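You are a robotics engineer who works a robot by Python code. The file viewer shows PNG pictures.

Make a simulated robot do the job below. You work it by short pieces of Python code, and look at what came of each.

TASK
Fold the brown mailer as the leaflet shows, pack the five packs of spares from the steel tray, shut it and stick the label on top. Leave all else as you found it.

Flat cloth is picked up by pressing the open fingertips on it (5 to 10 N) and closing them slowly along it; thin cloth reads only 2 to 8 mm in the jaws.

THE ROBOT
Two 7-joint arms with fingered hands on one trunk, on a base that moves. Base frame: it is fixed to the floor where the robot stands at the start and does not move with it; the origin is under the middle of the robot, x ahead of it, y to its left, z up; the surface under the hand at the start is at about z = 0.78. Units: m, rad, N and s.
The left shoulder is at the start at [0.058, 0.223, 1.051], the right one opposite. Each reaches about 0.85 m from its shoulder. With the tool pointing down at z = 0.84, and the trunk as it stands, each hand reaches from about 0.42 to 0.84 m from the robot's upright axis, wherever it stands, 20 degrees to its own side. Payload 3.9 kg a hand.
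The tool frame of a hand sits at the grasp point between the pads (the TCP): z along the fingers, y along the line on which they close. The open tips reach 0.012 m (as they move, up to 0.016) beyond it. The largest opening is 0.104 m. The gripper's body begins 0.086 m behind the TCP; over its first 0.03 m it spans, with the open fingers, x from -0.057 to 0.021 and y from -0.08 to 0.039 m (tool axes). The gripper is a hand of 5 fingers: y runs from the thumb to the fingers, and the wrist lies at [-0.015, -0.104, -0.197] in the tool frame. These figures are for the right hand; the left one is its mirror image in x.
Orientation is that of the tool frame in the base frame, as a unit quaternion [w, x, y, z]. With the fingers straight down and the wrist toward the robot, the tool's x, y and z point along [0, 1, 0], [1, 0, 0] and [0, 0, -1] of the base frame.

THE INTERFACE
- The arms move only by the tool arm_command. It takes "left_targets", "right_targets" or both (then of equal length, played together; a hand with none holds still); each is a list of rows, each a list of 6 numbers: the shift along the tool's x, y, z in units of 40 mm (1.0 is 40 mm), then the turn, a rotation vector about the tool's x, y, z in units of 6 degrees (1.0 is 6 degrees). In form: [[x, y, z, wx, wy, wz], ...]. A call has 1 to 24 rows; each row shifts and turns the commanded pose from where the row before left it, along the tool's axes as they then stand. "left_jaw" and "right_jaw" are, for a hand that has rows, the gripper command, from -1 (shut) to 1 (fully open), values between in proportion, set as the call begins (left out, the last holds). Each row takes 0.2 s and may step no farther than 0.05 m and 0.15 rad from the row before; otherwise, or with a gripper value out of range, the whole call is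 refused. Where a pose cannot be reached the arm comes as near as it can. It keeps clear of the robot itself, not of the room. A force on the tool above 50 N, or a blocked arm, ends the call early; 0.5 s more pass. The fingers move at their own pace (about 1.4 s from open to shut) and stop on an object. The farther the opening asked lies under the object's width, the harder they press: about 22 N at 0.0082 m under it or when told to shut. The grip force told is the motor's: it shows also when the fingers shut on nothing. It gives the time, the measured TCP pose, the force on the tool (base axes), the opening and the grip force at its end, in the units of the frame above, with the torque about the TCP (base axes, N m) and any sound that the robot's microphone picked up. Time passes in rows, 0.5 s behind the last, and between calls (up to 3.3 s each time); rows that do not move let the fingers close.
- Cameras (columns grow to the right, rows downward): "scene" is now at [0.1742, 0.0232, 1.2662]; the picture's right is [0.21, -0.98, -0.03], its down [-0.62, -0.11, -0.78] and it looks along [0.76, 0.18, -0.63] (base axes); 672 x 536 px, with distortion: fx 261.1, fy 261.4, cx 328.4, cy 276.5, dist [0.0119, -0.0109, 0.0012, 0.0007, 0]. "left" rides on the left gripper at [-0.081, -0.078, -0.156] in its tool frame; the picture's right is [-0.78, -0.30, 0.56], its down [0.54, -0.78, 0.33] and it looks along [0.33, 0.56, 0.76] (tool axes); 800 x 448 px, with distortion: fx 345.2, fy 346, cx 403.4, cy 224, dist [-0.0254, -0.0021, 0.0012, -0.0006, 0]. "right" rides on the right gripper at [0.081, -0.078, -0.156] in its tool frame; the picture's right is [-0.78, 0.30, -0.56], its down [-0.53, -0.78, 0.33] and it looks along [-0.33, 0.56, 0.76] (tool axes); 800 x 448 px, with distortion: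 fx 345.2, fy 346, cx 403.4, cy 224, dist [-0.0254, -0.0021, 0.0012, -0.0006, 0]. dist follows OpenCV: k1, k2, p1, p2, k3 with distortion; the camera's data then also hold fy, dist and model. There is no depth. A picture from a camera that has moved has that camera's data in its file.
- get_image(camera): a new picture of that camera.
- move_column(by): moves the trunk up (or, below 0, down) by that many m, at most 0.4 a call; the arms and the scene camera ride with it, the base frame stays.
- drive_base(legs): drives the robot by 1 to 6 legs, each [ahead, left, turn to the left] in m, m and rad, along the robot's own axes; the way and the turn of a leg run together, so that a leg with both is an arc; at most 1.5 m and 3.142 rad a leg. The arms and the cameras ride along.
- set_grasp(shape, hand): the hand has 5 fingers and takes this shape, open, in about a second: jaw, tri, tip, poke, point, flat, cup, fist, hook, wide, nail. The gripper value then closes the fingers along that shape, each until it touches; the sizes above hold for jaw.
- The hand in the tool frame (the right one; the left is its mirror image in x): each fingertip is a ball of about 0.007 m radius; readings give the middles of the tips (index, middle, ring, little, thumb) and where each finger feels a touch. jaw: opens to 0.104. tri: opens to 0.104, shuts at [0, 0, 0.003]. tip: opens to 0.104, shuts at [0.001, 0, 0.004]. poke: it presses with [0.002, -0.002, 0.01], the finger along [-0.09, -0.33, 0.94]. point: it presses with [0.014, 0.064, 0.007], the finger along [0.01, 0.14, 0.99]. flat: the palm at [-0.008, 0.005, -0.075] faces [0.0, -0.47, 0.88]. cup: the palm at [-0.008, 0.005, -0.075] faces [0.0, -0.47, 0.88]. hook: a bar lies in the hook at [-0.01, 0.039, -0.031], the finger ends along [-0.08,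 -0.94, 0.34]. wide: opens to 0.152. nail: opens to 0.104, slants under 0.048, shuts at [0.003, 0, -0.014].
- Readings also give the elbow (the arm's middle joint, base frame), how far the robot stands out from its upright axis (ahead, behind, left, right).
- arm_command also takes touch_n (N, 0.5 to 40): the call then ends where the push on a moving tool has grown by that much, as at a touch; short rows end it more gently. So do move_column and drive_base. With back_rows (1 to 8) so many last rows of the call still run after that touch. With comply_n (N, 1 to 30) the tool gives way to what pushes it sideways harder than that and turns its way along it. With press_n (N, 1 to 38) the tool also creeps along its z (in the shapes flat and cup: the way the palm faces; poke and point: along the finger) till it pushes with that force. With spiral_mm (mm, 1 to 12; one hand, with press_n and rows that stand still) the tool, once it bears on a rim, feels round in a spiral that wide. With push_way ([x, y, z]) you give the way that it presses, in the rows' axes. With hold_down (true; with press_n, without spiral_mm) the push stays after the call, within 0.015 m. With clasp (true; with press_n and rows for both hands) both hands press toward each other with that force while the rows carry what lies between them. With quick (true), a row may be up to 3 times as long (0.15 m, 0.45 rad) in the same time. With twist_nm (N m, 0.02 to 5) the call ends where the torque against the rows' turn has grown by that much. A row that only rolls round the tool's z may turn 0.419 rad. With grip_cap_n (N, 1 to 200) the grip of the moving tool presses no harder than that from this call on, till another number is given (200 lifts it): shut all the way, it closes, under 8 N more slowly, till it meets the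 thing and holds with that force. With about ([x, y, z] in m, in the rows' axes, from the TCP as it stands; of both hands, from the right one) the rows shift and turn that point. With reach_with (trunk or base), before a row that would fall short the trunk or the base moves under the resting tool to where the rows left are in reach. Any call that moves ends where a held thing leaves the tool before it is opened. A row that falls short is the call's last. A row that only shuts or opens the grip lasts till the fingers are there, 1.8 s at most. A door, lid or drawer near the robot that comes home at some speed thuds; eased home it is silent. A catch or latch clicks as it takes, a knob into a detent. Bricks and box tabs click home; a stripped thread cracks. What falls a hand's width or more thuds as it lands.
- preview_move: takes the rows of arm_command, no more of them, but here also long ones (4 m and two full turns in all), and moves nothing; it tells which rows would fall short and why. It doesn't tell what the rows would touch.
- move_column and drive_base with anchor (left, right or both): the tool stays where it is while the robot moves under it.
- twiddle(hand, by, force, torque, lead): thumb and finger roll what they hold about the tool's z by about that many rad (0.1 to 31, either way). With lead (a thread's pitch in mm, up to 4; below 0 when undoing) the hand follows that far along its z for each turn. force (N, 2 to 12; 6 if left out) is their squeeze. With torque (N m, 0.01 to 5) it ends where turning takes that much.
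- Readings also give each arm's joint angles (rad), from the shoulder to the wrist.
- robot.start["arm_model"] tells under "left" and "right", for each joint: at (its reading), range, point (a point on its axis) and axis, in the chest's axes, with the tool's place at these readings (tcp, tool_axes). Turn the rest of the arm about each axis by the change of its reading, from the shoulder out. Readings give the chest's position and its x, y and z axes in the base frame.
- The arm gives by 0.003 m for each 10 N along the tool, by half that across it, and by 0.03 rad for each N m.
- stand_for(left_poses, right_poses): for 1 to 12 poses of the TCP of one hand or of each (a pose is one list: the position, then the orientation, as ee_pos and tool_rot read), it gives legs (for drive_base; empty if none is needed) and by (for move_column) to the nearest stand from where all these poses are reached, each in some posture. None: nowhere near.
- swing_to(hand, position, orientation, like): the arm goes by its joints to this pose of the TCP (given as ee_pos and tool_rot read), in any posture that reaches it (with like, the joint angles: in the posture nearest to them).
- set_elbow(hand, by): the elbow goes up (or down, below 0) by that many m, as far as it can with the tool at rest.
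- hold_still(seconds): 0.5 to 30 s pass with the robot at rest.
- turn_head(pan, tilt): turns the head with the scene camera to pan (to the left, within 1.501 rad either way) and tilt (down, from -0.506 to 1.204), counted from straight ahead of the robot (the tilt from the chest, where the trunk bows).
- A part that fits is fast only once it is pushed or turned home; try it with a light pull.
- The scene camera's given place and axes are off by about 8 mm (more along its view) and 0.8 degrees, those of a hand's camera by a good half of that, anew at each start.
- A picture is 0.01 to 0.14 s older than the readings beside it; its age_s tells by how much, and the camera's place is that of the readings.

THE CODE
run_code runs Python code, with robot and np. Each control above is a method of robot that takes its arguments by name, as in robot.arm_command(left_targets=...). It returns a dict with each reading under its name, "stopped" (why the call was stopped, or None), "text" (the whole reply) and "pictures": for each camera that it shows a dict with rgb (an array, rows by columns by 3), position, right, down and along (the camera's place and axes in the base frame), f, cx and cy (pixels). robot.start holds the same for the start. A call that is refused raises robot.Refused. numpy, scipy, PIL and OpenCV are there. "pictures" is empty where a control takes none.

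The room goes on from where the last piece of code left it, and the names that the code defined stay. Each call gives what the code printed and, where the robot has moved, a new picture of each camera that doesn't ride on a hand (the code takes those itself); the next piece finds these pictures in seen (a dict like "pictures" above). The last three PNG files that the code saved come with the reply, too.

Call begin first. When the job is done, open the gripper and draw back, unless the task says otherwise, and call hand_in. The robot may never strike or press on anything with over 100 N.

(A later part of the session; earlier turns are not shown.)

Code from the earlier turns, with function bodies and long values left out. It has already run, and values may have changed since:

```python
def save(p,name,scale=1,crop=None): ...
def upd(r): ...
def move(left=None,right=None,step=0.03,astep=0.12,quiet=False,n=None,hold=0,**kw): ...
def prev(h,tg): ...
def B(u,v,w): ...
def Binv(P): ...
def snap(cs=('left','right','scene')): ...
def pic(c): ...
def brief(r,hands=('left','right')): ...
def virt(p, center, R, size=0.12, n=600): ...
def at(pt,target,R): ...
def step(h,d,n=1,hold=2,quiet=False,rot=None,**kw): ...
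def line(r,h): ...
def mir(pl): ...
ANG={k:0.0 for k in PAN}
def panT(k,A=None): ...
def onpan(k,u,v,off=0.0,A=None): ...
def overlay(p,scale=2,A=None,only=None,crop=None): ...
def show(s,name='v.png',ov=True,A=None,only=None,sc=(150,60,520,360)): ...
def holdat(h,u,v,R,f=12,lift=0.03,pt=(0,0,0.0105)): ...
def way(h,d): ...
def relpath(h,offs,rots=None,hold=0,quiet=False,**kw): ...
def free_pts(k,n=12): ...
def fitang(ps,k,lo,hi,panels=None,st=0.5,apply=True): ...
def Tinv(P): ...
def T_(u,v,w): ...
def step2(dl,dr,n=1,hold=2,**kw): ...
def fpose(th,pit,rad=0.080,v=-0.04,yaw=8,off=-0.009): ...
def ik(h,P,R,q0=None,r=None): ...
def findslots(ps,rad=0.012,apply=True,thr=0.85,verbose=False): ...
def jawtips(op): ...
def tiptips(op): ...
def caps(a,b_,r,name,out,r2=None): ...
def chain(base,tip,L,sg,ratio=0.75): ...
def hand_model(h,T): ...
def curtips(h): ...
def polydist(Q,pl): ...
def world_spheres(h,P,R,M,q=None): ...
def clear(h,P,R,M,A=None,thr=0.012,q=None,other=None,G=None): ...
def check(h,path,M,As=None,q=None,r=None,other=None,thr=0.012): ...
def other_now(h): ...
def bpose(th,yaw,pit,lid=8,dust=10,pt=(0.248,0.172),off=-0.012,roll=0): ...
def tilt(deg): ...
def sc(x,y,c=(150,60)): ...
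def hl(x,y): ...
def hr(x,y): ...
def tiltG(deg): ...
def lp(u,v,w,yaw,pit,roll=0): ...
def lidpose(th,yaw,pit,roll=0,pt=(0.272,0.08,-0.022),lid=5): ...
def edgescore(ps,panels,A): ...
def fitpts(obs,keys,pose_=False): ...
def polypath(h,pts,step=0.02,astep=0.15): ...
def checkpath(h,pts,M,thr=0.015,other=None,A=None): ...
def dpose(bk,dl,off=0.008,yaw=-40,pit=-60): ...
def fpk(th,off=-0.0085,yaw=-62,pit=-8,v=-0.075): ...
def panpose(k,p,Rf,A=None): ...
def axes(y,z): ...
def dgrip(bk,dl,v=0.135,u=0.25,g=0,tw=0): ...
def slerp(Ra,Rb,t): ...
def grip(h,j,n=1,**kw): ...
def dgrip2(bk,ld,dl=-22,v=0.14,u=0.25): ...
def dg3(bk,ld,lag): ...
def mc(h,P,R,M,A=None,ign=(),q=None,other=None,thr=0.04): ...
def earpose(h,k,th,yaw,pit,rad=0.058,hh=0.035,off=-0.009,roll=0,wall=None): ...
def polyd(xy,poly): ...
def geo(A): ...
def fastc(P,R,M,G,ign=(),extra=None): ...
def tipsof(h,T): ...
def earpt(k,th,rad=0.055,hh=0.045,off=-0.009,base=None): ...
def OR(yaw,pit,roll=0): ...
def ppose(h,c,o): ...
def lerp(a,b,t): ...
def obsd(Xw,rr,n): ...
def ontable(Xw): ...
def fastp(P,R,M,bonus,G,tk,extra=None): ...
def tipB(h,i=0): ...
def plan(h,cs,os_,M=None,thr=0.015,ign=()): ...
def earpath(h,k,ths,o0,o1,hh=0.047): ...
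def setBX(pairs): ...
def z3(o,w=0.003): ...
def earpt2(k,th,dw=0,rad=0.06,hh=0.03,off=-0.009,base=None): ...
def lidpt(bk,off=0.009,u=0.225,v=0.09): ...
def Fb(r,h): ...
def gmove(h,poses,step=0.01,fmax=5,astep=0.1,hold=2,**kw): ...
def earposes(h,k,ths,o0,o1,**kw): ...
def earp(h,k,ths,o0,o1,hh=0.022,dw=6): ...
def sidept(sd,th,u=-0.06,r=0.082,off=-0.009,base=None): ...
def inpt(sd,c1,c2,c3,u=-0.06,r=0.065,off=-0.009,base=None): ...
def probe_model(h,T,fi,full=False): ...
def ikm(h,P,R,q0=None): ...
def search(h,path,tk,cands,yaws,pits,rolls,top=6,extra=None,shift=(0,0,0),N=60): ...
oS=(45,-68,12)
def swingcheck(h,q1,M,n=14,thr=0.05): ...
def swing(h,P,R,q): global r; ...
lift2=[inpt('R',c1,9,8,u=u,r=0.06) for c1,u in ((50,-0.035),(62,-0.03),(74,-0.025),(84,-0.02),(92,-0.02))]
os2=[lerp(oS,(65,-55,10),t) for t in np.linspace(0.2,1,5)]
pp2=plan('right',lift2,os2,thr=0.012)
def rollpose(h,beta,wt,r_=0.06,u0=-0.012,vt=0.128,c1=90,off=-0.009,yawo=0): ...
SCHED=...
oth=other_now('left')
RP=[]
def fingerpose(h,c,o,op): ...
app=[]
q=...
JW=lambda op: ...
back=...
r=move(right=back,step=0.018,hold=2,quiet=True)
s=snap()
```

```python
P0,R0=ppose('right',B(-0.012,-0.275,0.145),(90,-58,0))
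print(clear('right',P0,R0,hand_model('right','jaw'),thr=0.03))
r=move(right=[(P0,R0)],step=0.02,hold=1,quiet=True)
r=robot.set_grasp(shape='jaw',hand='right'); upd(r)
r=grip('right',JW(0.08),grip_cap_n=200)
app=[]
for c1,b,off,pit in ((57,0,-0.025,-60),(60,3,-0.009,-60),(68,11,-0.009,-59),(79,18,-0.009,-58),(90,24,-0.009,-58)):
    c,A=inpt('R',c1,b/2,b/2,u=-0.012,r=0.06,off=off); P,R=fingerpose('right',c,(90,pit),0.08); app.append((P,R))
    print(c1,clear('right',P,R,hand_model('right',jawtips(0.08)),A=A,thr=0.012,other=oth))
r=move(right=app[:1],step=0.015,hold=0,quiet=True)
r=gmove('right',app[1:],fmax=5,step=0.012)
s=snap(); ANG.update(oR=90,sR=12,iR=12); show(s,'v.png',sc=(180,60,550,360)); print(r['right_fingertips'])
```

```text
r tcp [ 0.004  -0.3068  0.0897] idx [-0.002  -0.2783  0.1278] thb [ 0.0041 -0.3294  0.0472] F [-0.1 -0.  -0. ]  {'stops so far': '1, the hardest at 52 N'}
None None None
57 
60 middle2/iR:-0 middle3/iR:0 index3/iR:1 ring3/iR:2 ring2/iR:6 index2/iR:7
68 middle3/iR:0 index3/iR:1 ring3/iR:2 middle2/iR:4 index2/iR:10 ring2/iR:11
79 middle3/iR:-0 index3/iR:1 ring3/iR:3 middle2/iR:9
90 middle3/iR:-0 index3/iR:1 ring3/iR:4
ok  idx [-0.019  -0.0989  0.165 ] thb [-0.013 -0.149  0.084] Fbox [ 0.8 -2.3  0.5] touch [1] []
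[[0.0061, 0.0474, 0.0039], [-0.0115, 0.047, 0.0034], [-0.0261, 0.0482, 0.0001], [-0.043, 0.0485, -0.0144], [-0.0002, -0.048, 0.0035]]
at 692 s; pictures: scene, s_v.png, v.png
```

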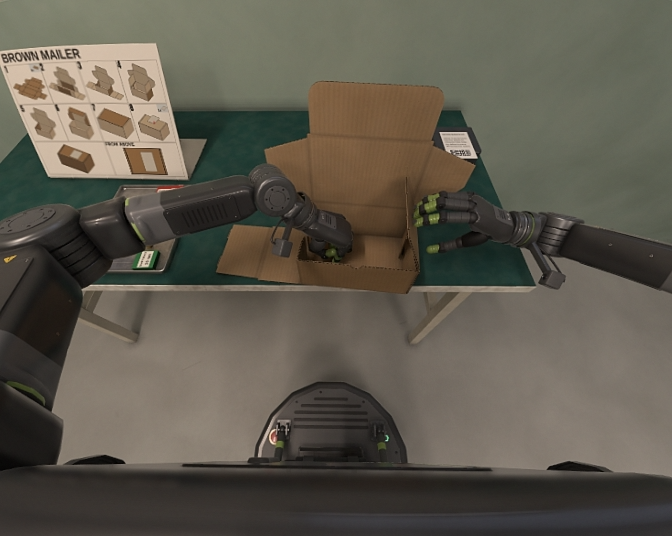

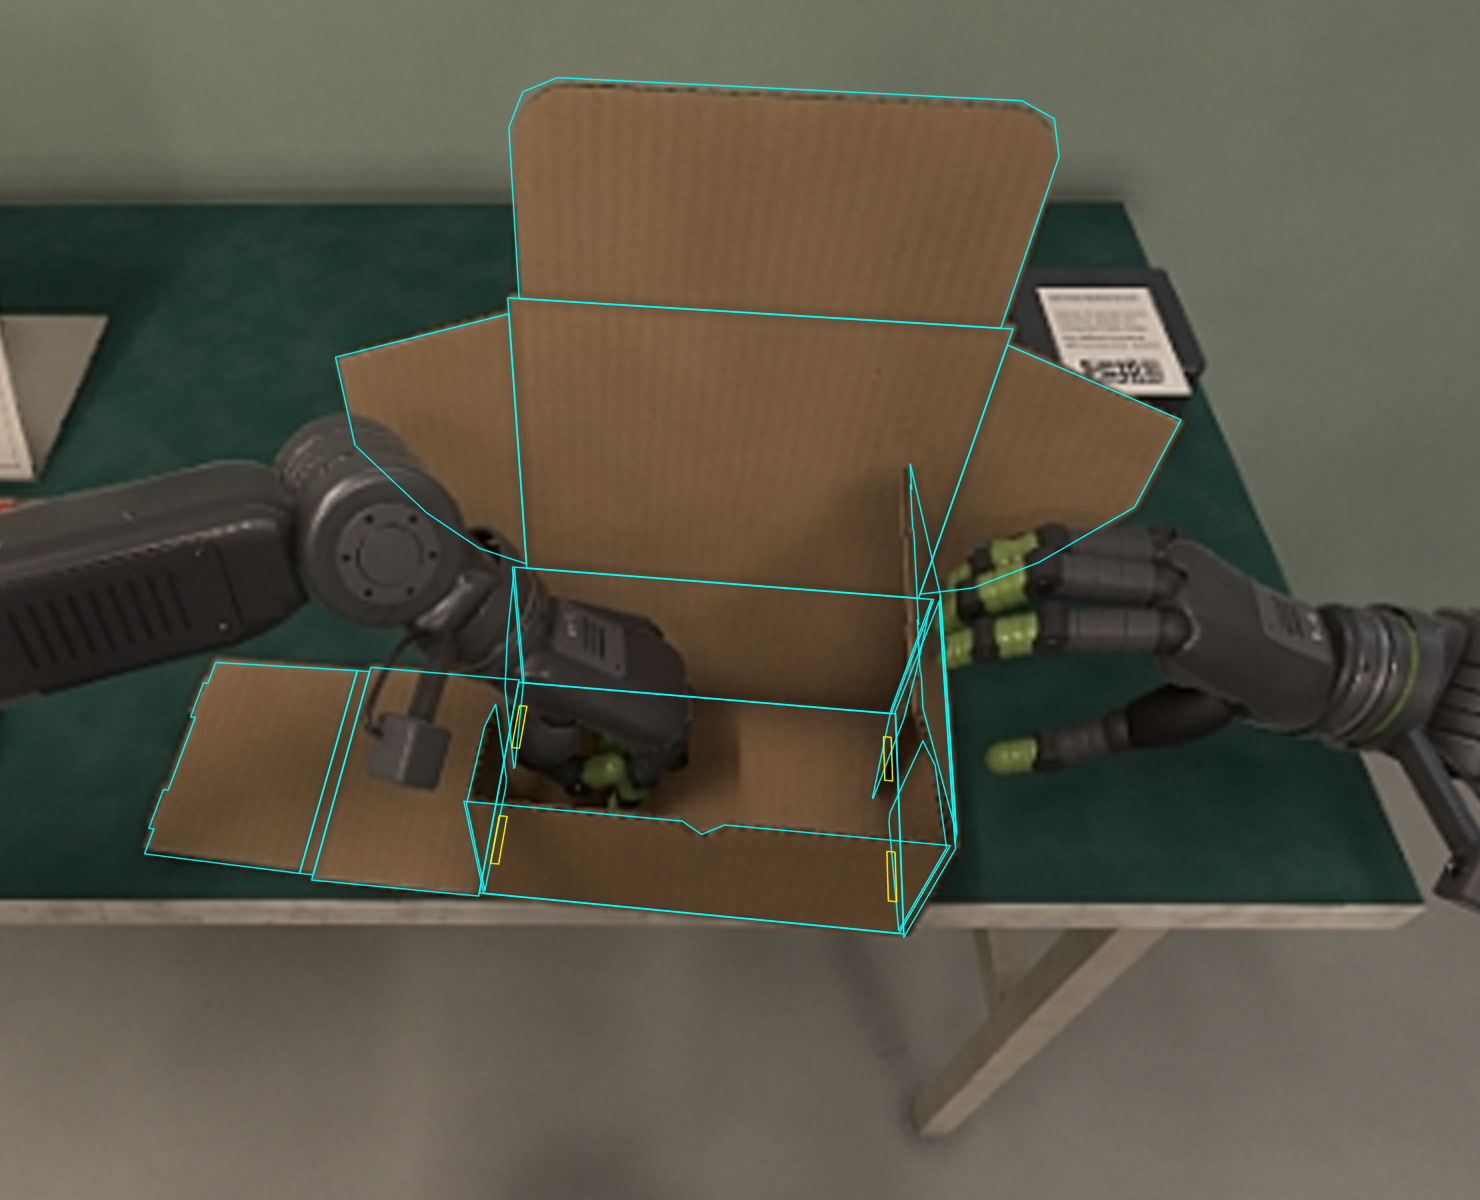

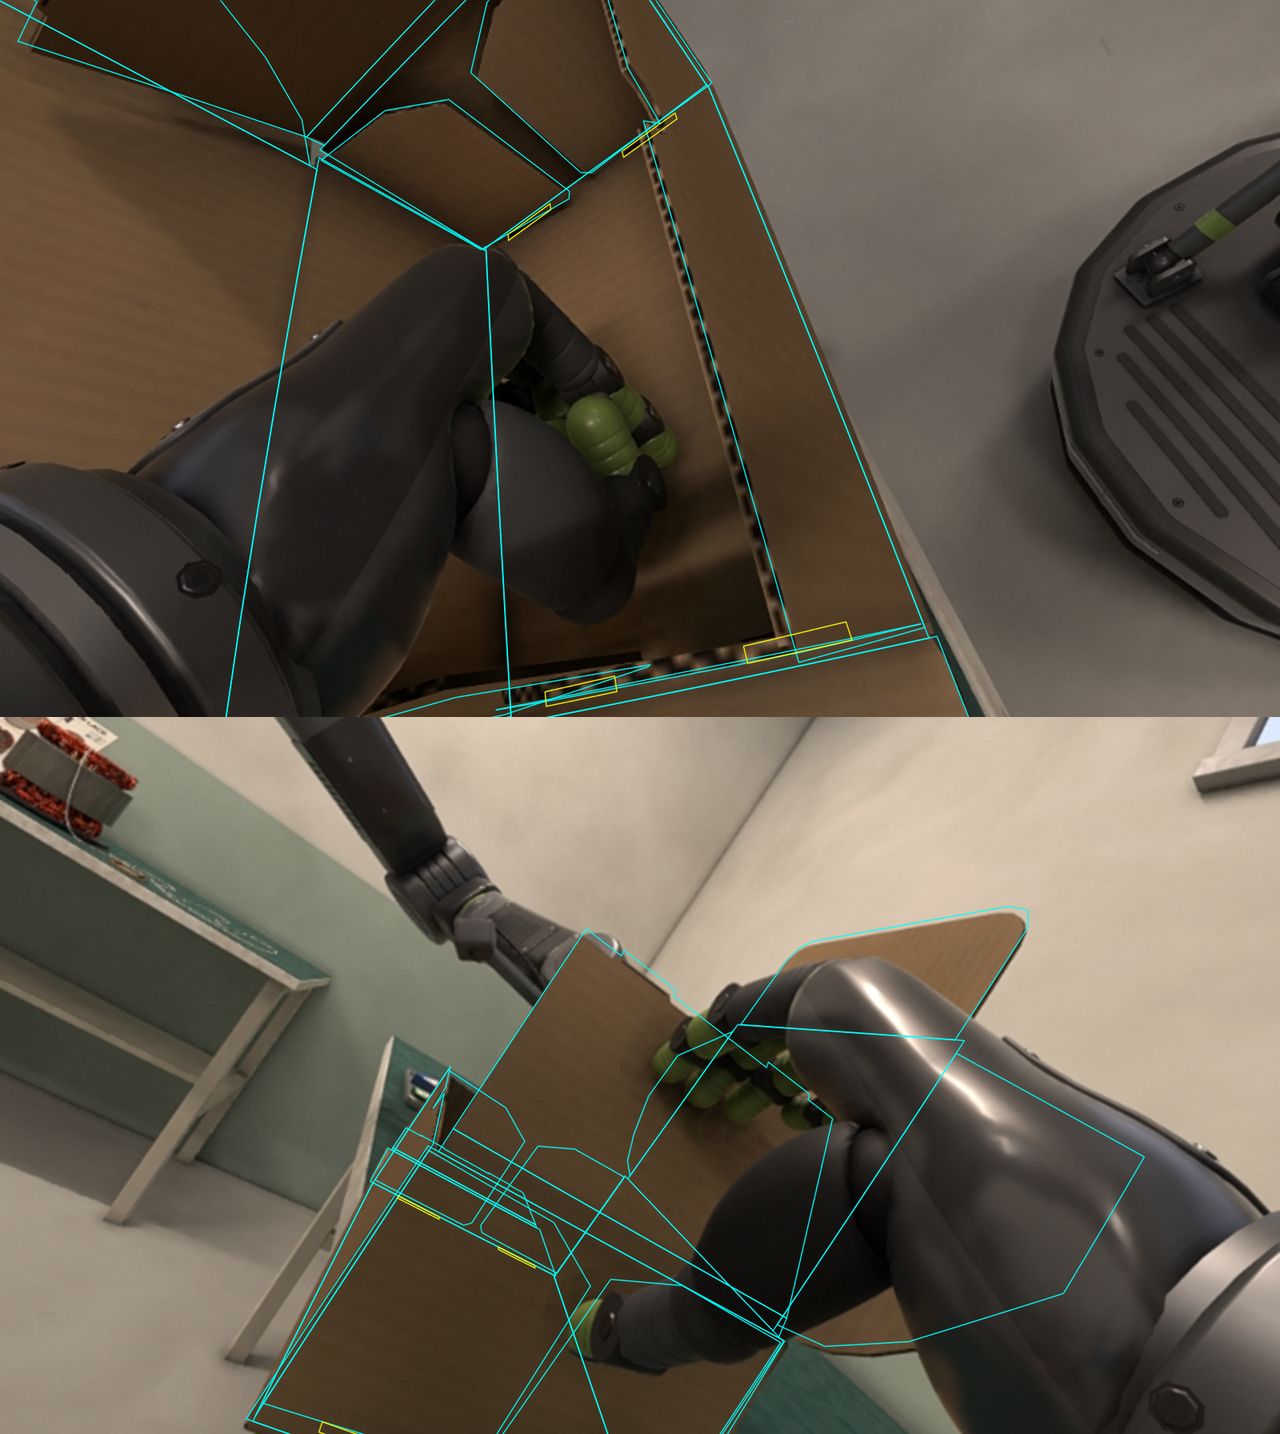

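```python
def rollpose2(h,beta,op,r_=0.06,u0=-0.012,vt=0.129,off=-0.009):
    sd='R' if h=='right' else 'L'; sv=-1 if sd=='R' else 1
    F=Binv(inpt(sd,90,beta/2,beta/2,u=u0,r=r_,off=off)[0]); D=op+0.0155; dv=abs(F[1]-sv*vt)
    wt=F[2]-np.sqrt(max(D*D-dv*dv,0))
    return rollpose(h,beta,wt,r_,u0,vt,off=off)+(wt,)
def rollto(h,beta,op,r_=0.06,fmax=6,**kw):
    (P,R),op2,A,pit,wt=rollpose2(h,beta,op,r_,**kw)
    cur=r[h+'_opening']; k={}
    if abs(op-rollto.last)>0.0035: k[h+'_jaw']=JW(op); rollto.last=op
    print('beta',beta,'pit',round(pit),'wt',round(wt,3),end=' ')
    return gmove(h,[(P,R)],fmax=fmax,step=0.007,astep=0.06,hold=1,**k)
rollto.last=0.08
for b,op in ((38,0.08),(50,0.08),(62,0.08),(76,0.073),(90,0.073)):
    r=rollto('right',b,op)
    if r['stopped']: break
line(r,'left')
s=snap(); ANG.update(oR=90,sR=b/2,iR=b/2); show(s,'v.png',sc=(180,60,550,360))
```

```text
beta 38 pit -63 wt 0.073 ok  idx [-0.018  -0.0846  0.1572] thb [-0.012 -0.129  0.073] Fbox [-1.3 -2.4 -0.5] touch [1] []
beta 50 pit -55 wt 0.072 ok  idx [-0.0182 -0.0731  0.1469] thb [-0.012 -0.126  0.074] Fbox [-0.3 -3.3  1. ] touch [0, 1, 4] []
beta 62 pit -48 wt 0.07 ok  idx [-0.0176 -0.0656  0.1368] thb [-0.011 -0.127  0.07 ] Fbox [ 0.1 -1.9  2.9] touch [1, 4] []
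beta 76 pit -35 wt 0.076 ok  idx [-0.0193 -0.0596  0.1252] thb [-0.014 -0.128  0.079] Fbox [-0.5 -2.1  1.4] touch [1, 4] []
beta 90 pit -29 wt 0.069 ok  idx [-0.0164 -0.0524  0.1094] thb [-0.011 -0.127  0.069] Fbox [ 0.4 -0.6  1.5] touch [0, 1, 4] []
l tcp [-0.0137  0.0457  0.0137] idx [-0.0156  0.0435  0.0098] thb [-0.0204  0.0482  0.0547] F [-3.5  2.  19.3]  {'left_still pressing with': 18, 'left_touch': [[-0.005, 0.0068, 0.0108], None, None, None, None], 'stops so far': '1, the hardest at 52 N'}
at 698 s; pictures: scene, s_v.png, v.png
```

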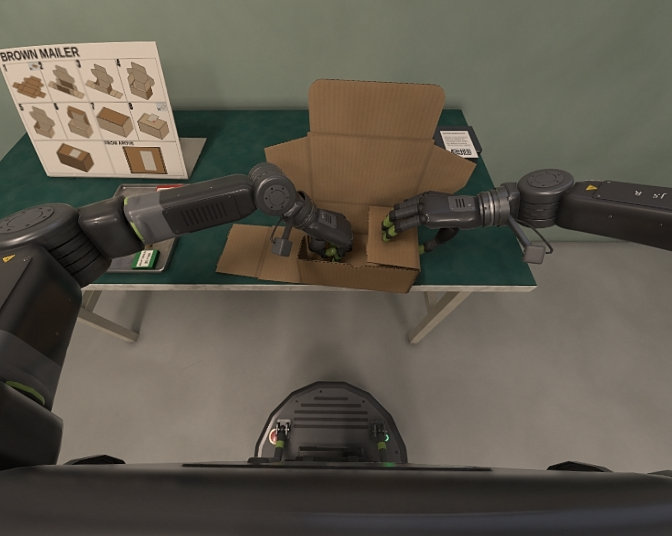

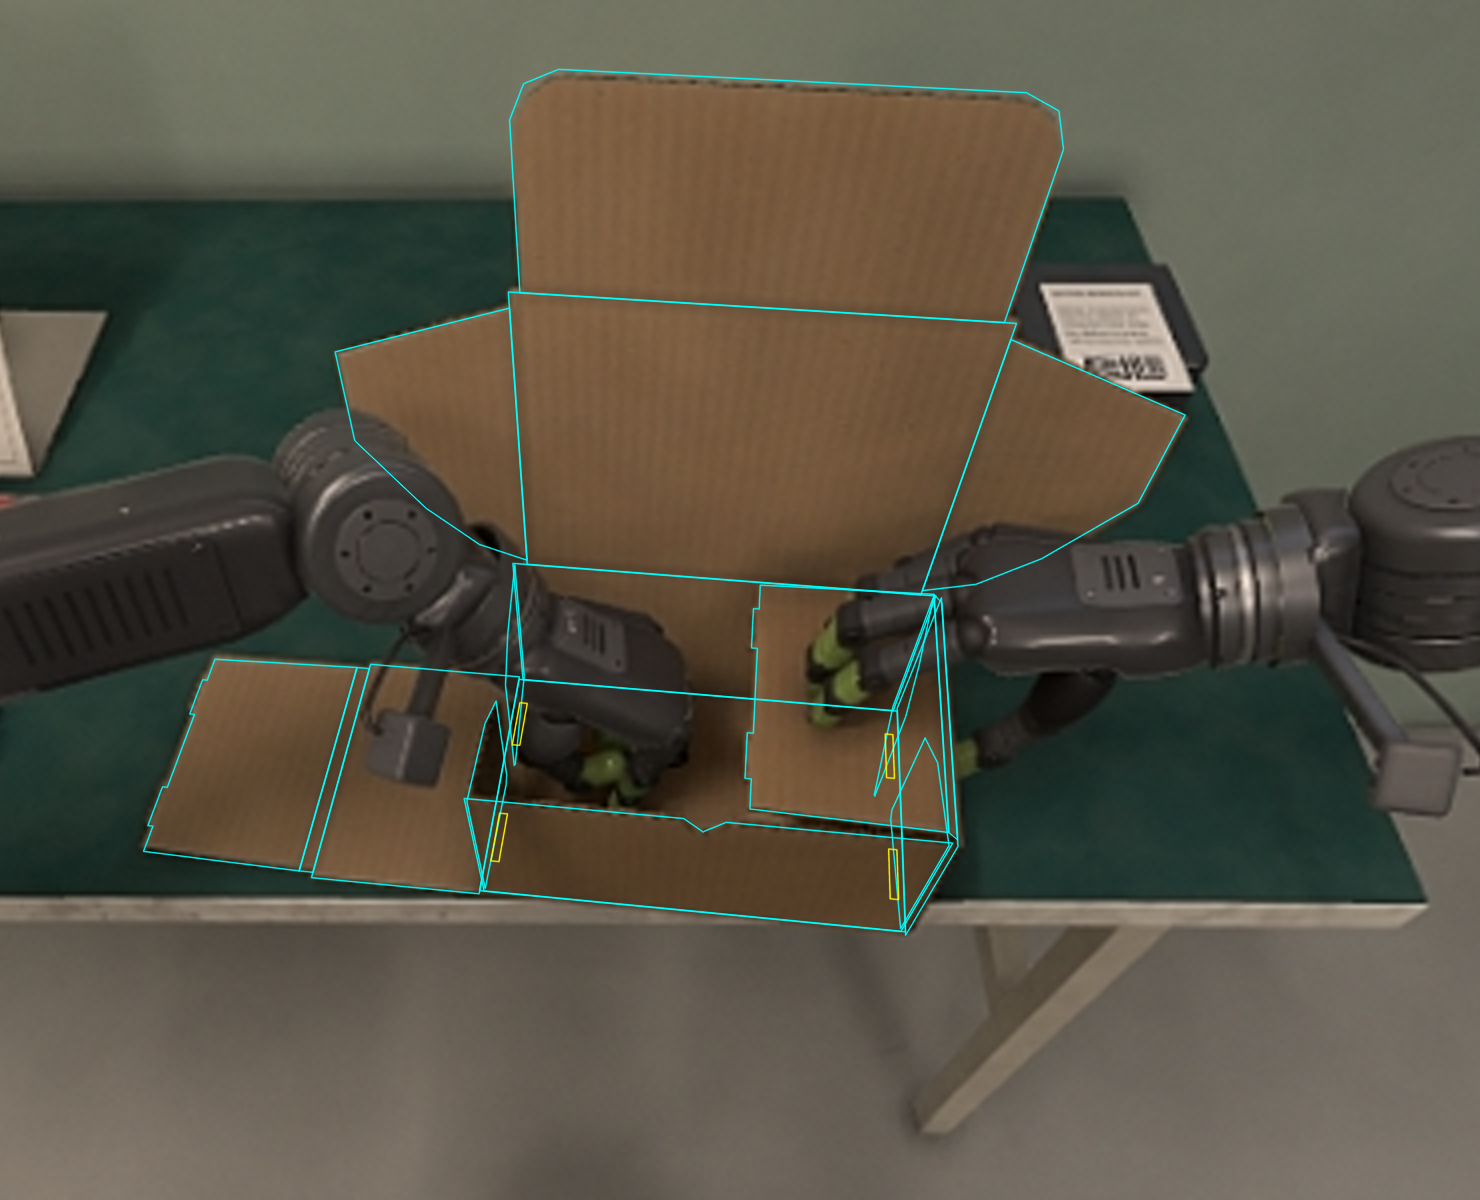

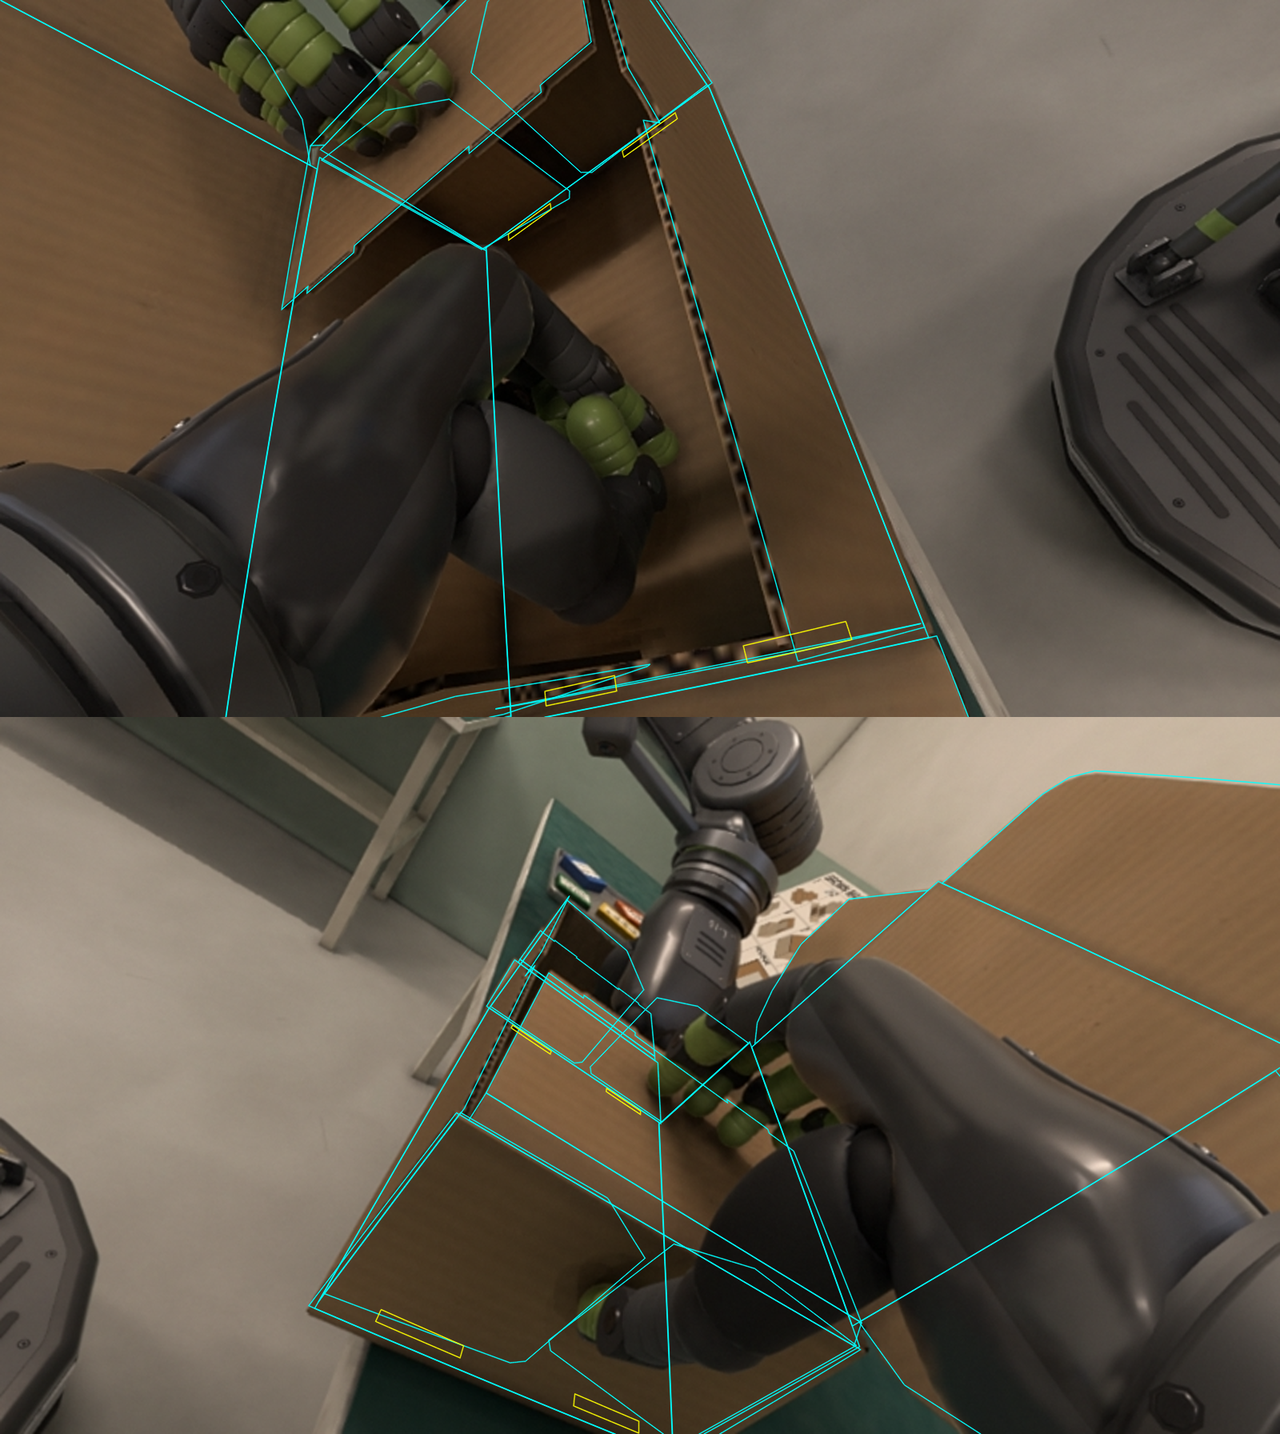

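```python
for b,op in ((103,0.069),(116,0.063),(130,0.055),(143,0.045)):
    r=rollto('right',b,op)
    if r['stopped']: break
line(r,'left'); print(r['right_opening'],r['right_finger_force'])
s=snap(); ANG.update(oR=90,sR=b/2,iR=b/2); show(s,'v.png',sc=(180,60,550,360))
```

```text
beta 103 pit -22 wt 0.066 ok  idx [-0.0173 -0.0517  0.0974] thb [-0.011 -0.129  0.065] Fbox [0.4 1.5 1.7] touch [0, 1] []
beta 116 pit -14 wt 0.064 ok  idx [-0.0186 -0.0527  0.0801] thb [-0.012 -0.127  0.064] Fbox [-0.6 -2.7  2.1] touch [0, 1, 4] []
beta 130 pit 0 wt 0.069 ok  idx [-0.0186 -0.0596  0.0686] thb [-0.012 -0.126  0.069] Fbox [ 0.8 -1.2  1.5] touch [0, 1, 4] []
beta 143 pit 0 wt 0.058 stop stopped in row 3 (right hand): the force on the tool changed by as much as was asked; the commanded pose now lies on the row's line, as far along as the tool got idx [-0.018  -0.0713  0.0635] thb [-0.012 -0.125  0.064] Fbox [-0.9 -6.2  0.6] touch [0, 1, 4] []
l tcp [-0.0128  0.0455  0.0137] idx [-0.0146  0.0433  0.0106] thb [-0.0194  0.0479  0.0548] F [-3.1  0.8 18.1] STOP {'left_still pressing with': 18, 'left_touch': [[-0.0056, 0.0056, 0.0113], None, None, None, None], 'stops so far': '1, the hardest at 52 N'}
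0.0417 9.2
at 703 s; pictures: scene, s_v.png, v.png
```

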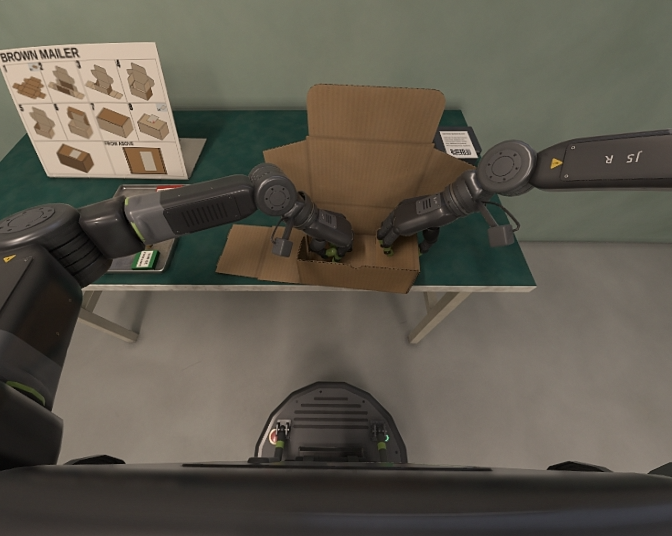

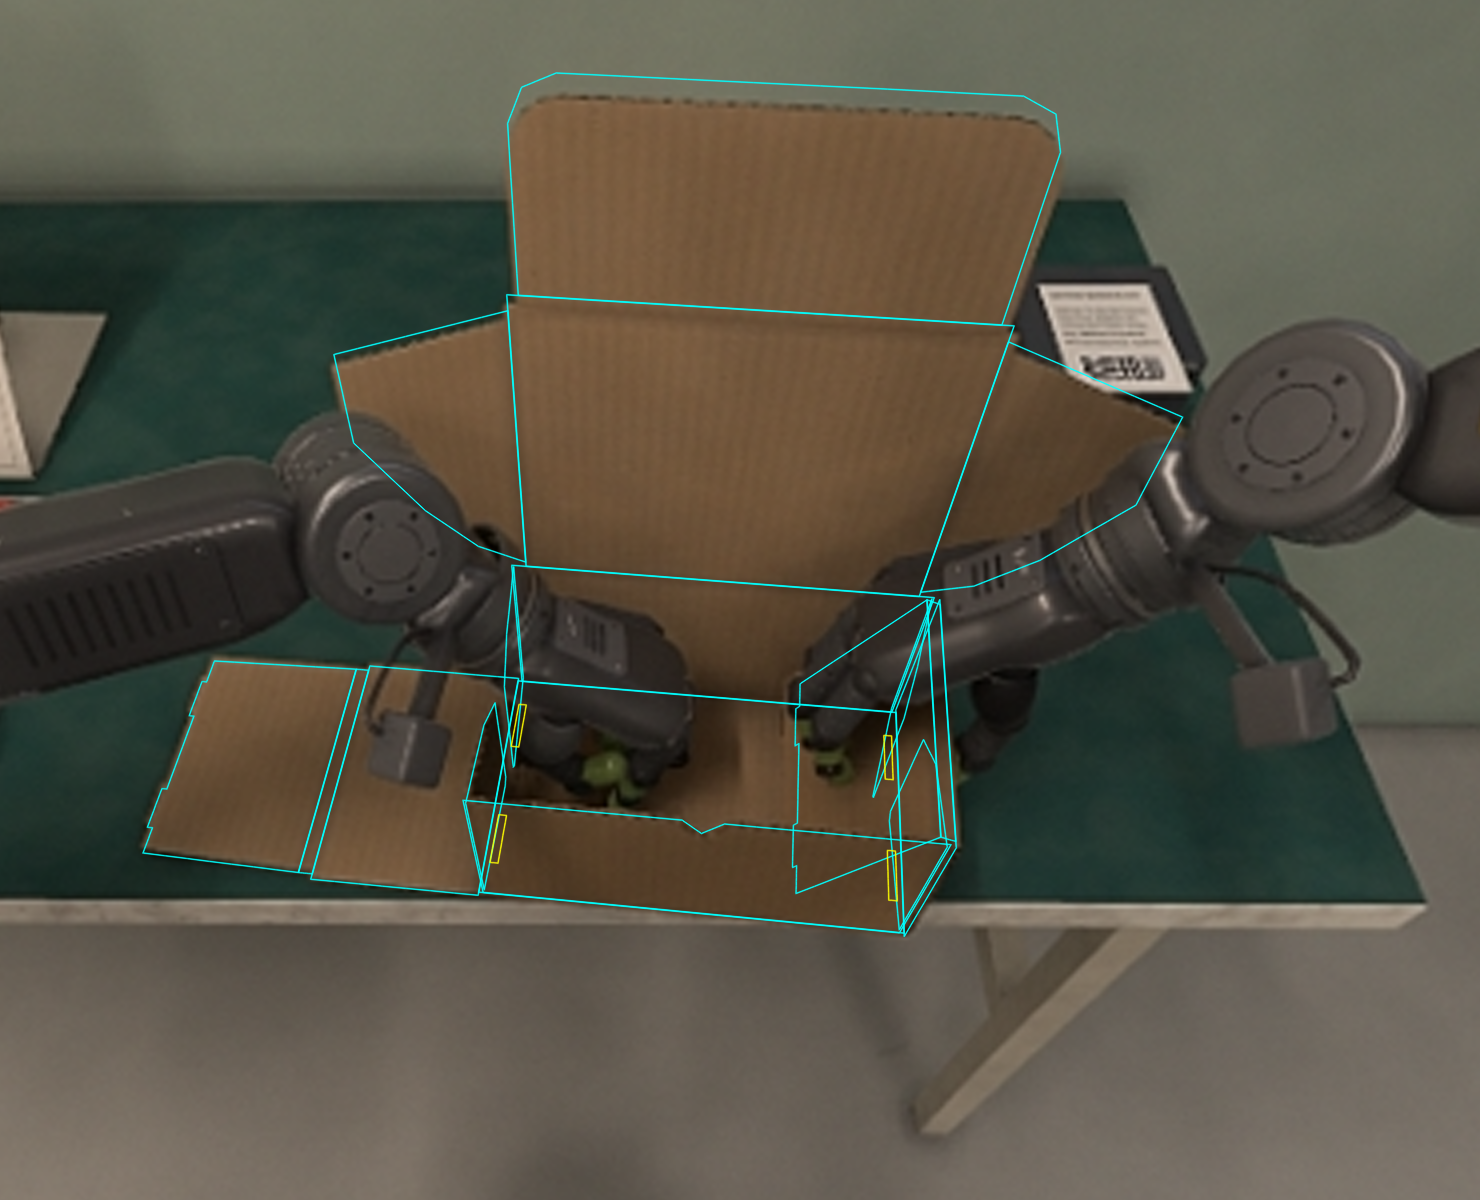

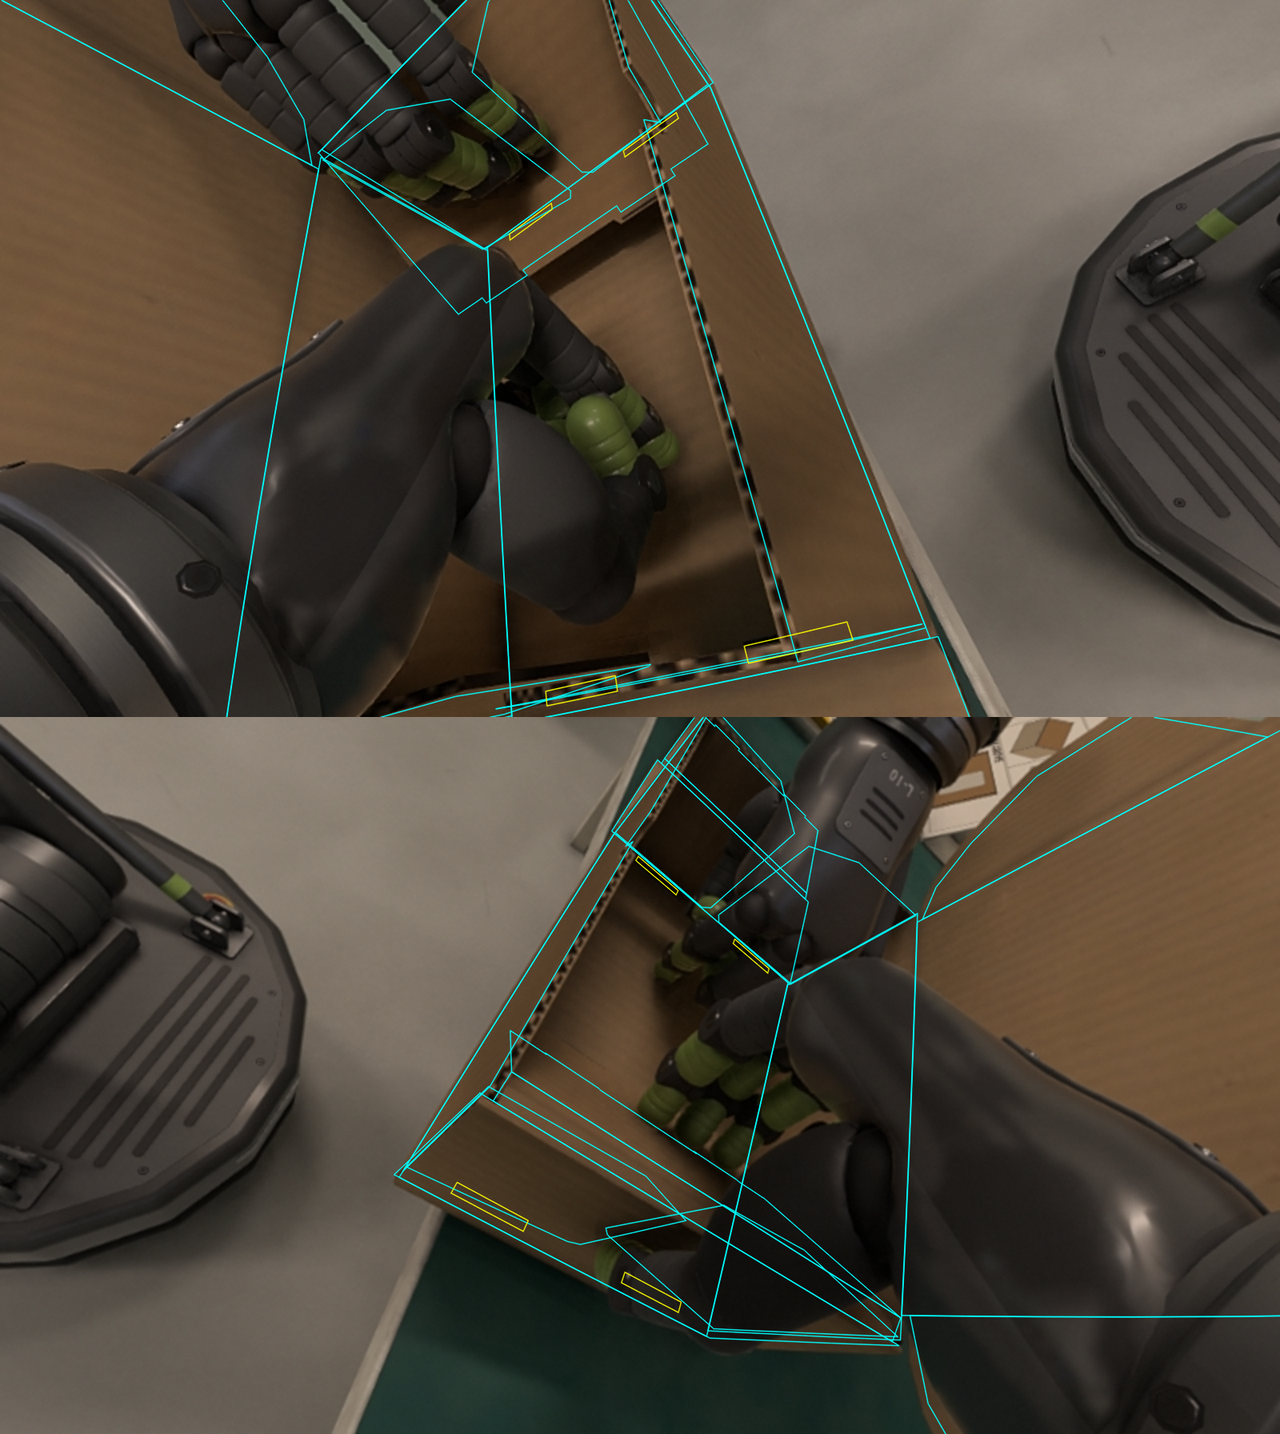

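```python
def rollto2(h,beta,op,wt,r_=0.058,fmax=10,vt=0.128):
    (P,R),op2,A,pit=rollpose(h,beta,wt,r_,vt=vt)
    # keep the thumb where planned for the commanded opening
    P=P+R[:,1]*(op-op2)/2
    k={}
    if abs(op-rollto.last)>0.0035: k[h+'_jaw']=JW(op); rollto.last=op
    print('beta',beta,'pit',round(pit),'op2',round(op2,3),end=' ')
    r=gmove(h,[(P,R)],fmax=fmax,step=0.01,astep=0.08,hold=1,**k); print('   op',r[h+'_opening'],'gf',r[h+'_finger_force']); return r
for b,op,wt in ((145,0.045,0.053),(152,0.038,0.049),(159,0.031,0.046),(166,0.025,0.043)):
    r=rollto2('right',b,op,wt)
    if r['stopped']: break
line(r,'left')
s=snap(); ANG.update(oR=90,sR=b/2,iR=b/2,back=89); show(s,'v.png',sc=(180,60,550,360))
```

```text
beta 145 pit -4 op2 0.043 ok  idx [-0.0171 -0.0675  0.0586] thb [-0.012 -0.128  0.055] Fbox [ 0.3 -1.1  3.5] touch [0, 1, 2, 4] []
   op 0.0438 gf 1.3
beta 152 pit -4 op2 0.038 ok  idx [-0.0189 -0.0792  0.0541] thb [-0.012 -0.125  0.052] Fbox [ 0.6 -6.7  4.6] touch [0, 4] []
   op 0.0366 gf 3.9
beta 159 pit -2 op2 0.032 ok  idx [-0.0162 -0.0865  0.0481] thb [-0.01  -0.127  0.048] Fbox [-1.9 -8.1  4.8] touch [0, 4] []
   op 0.0322 gf 7.1
beta 166 pit -2 op2 0.026 ok  idx [-0.0183 -0.0902  0.0452] thb [-0.011 -0.125  0.046] Fbox [  1.7 -11.3   7.7] touch [0, 1, 4] []
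   op 0.0278 gf 12.4
l tcp [-0.0128  0.0462  0.0144] idx [-0.0144  0.0444  0.0112] thb [-0.0195  0.0487  0.0554] F [-1.9  2.2 18.3]  {'left_still pressing with': 18, 'left_touch': [[-0.0048, 0.006, 0.0108], None, None, None, None], 'stops so far': '1, the hardest at 52 N'}
at 707 s; pictures: scene, s_v.png, v.png
```

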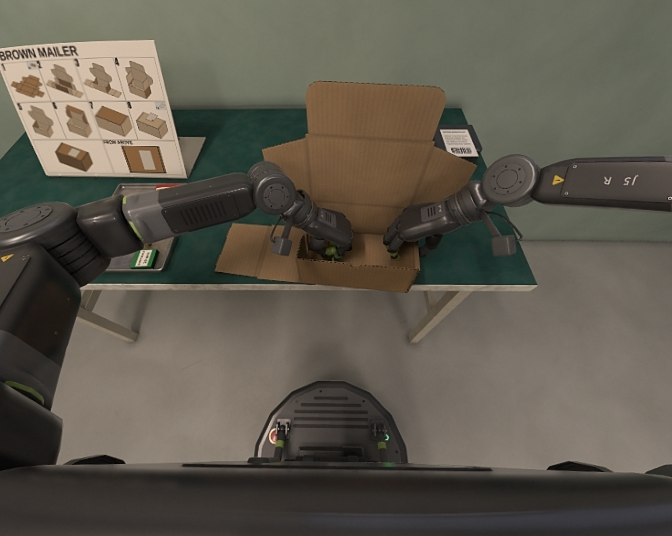

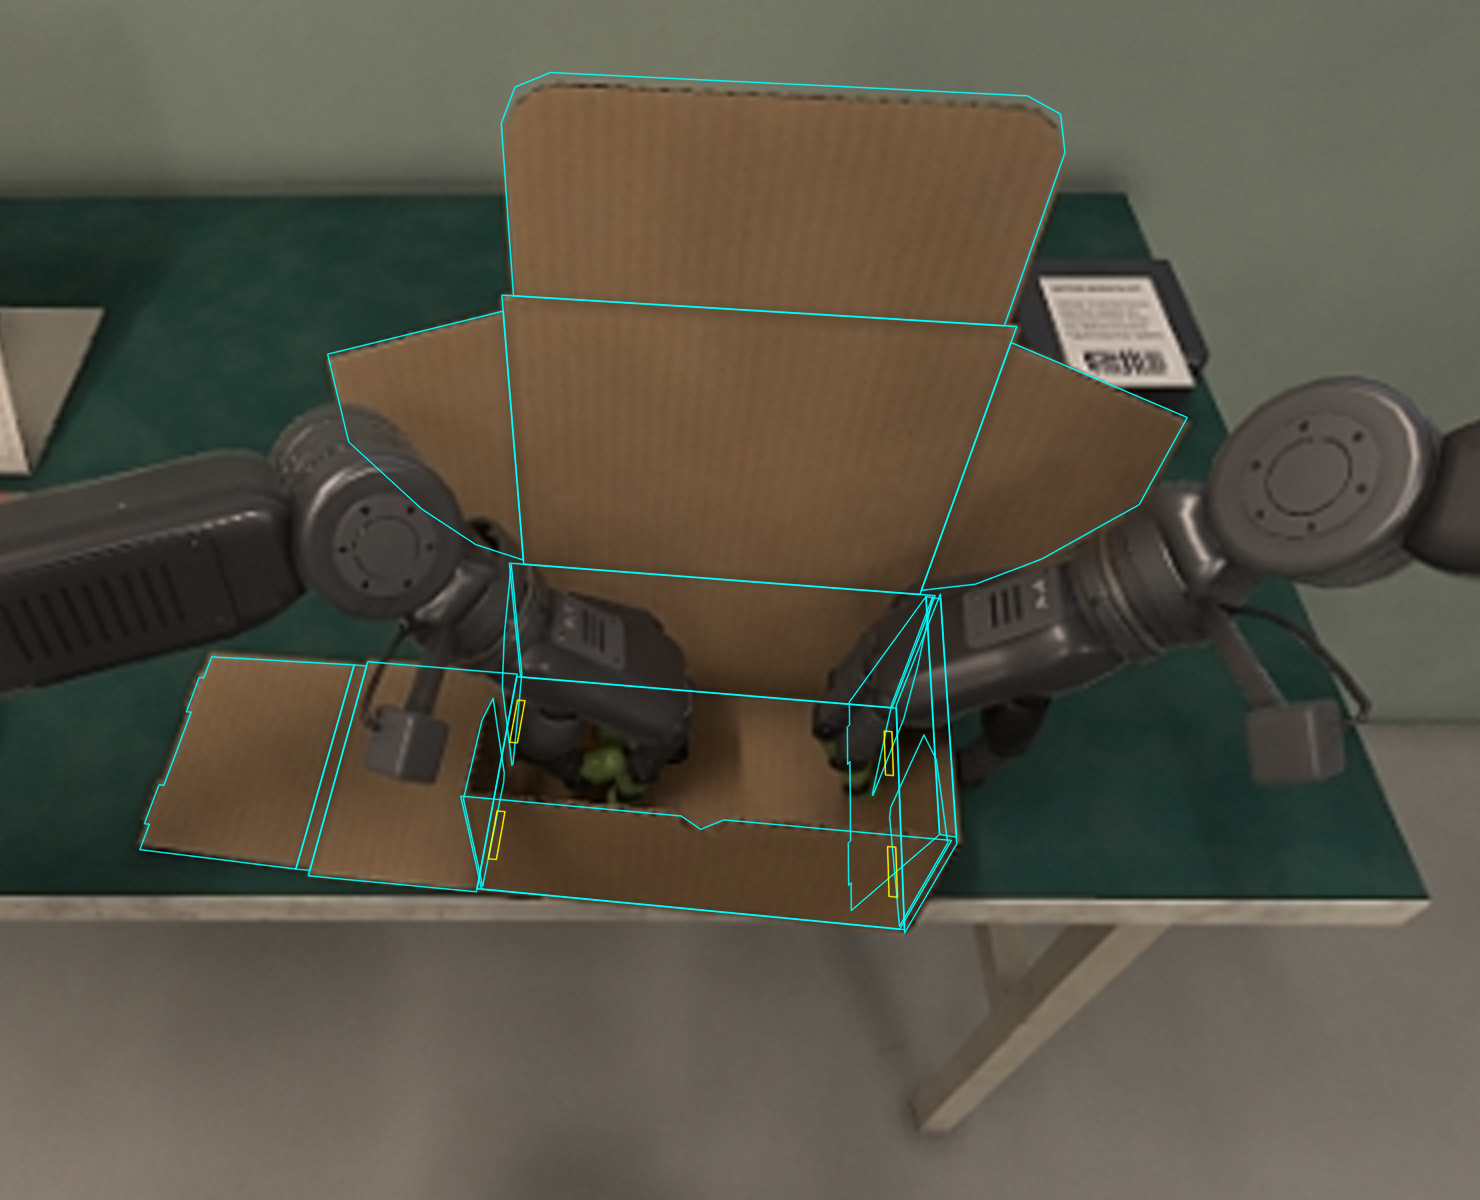

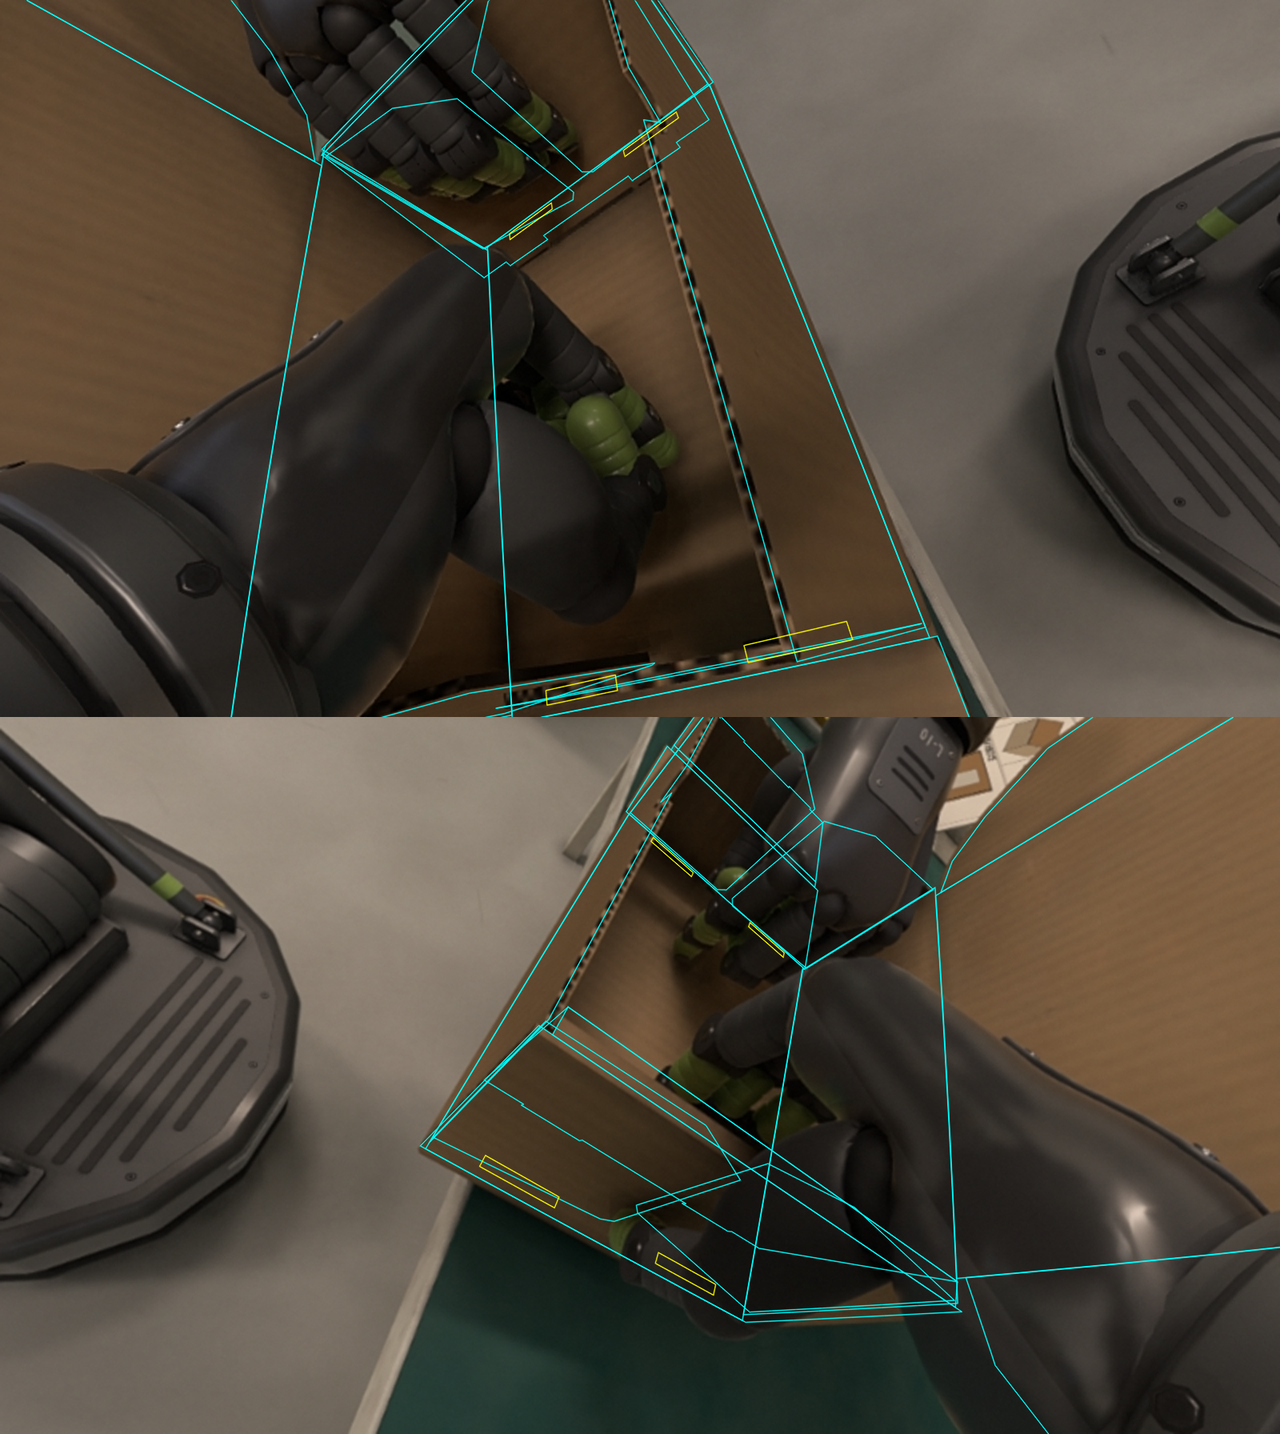

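```python
r=step('right',(0,-0.0025,0.0005),n=2); print(r['right_opening'],r['right_finger_force'],r['right_touch'])
s=snap(); save(s['left'],'z.png',scale=5,crop=(250,40,480,200))
```

```text
r tcp [-0.0122 -0.1077  0.0482] idx [-0.0189 -0.0893  0.0458] thb [-0.0128 -0.1265  0.0454] F [ 0.3 -6.3  4. ]  {'right_touch': [[0.0052, 0.0116, 0.0052], None, [-0.0272, 0.0113, 0.0012], None, [-0.0005, -0.0134, 0.0035]], 'stops so far': '1, the hardest at 52 N'}
0.0259 3.9 [[0.0052, 0.0116, 0.0052], None, [-0.0272, 0.0113, 0.0012], None, [-0.0005, -0.0134, 0.0035]]
at 708 s; pictures: scene, z.png
```

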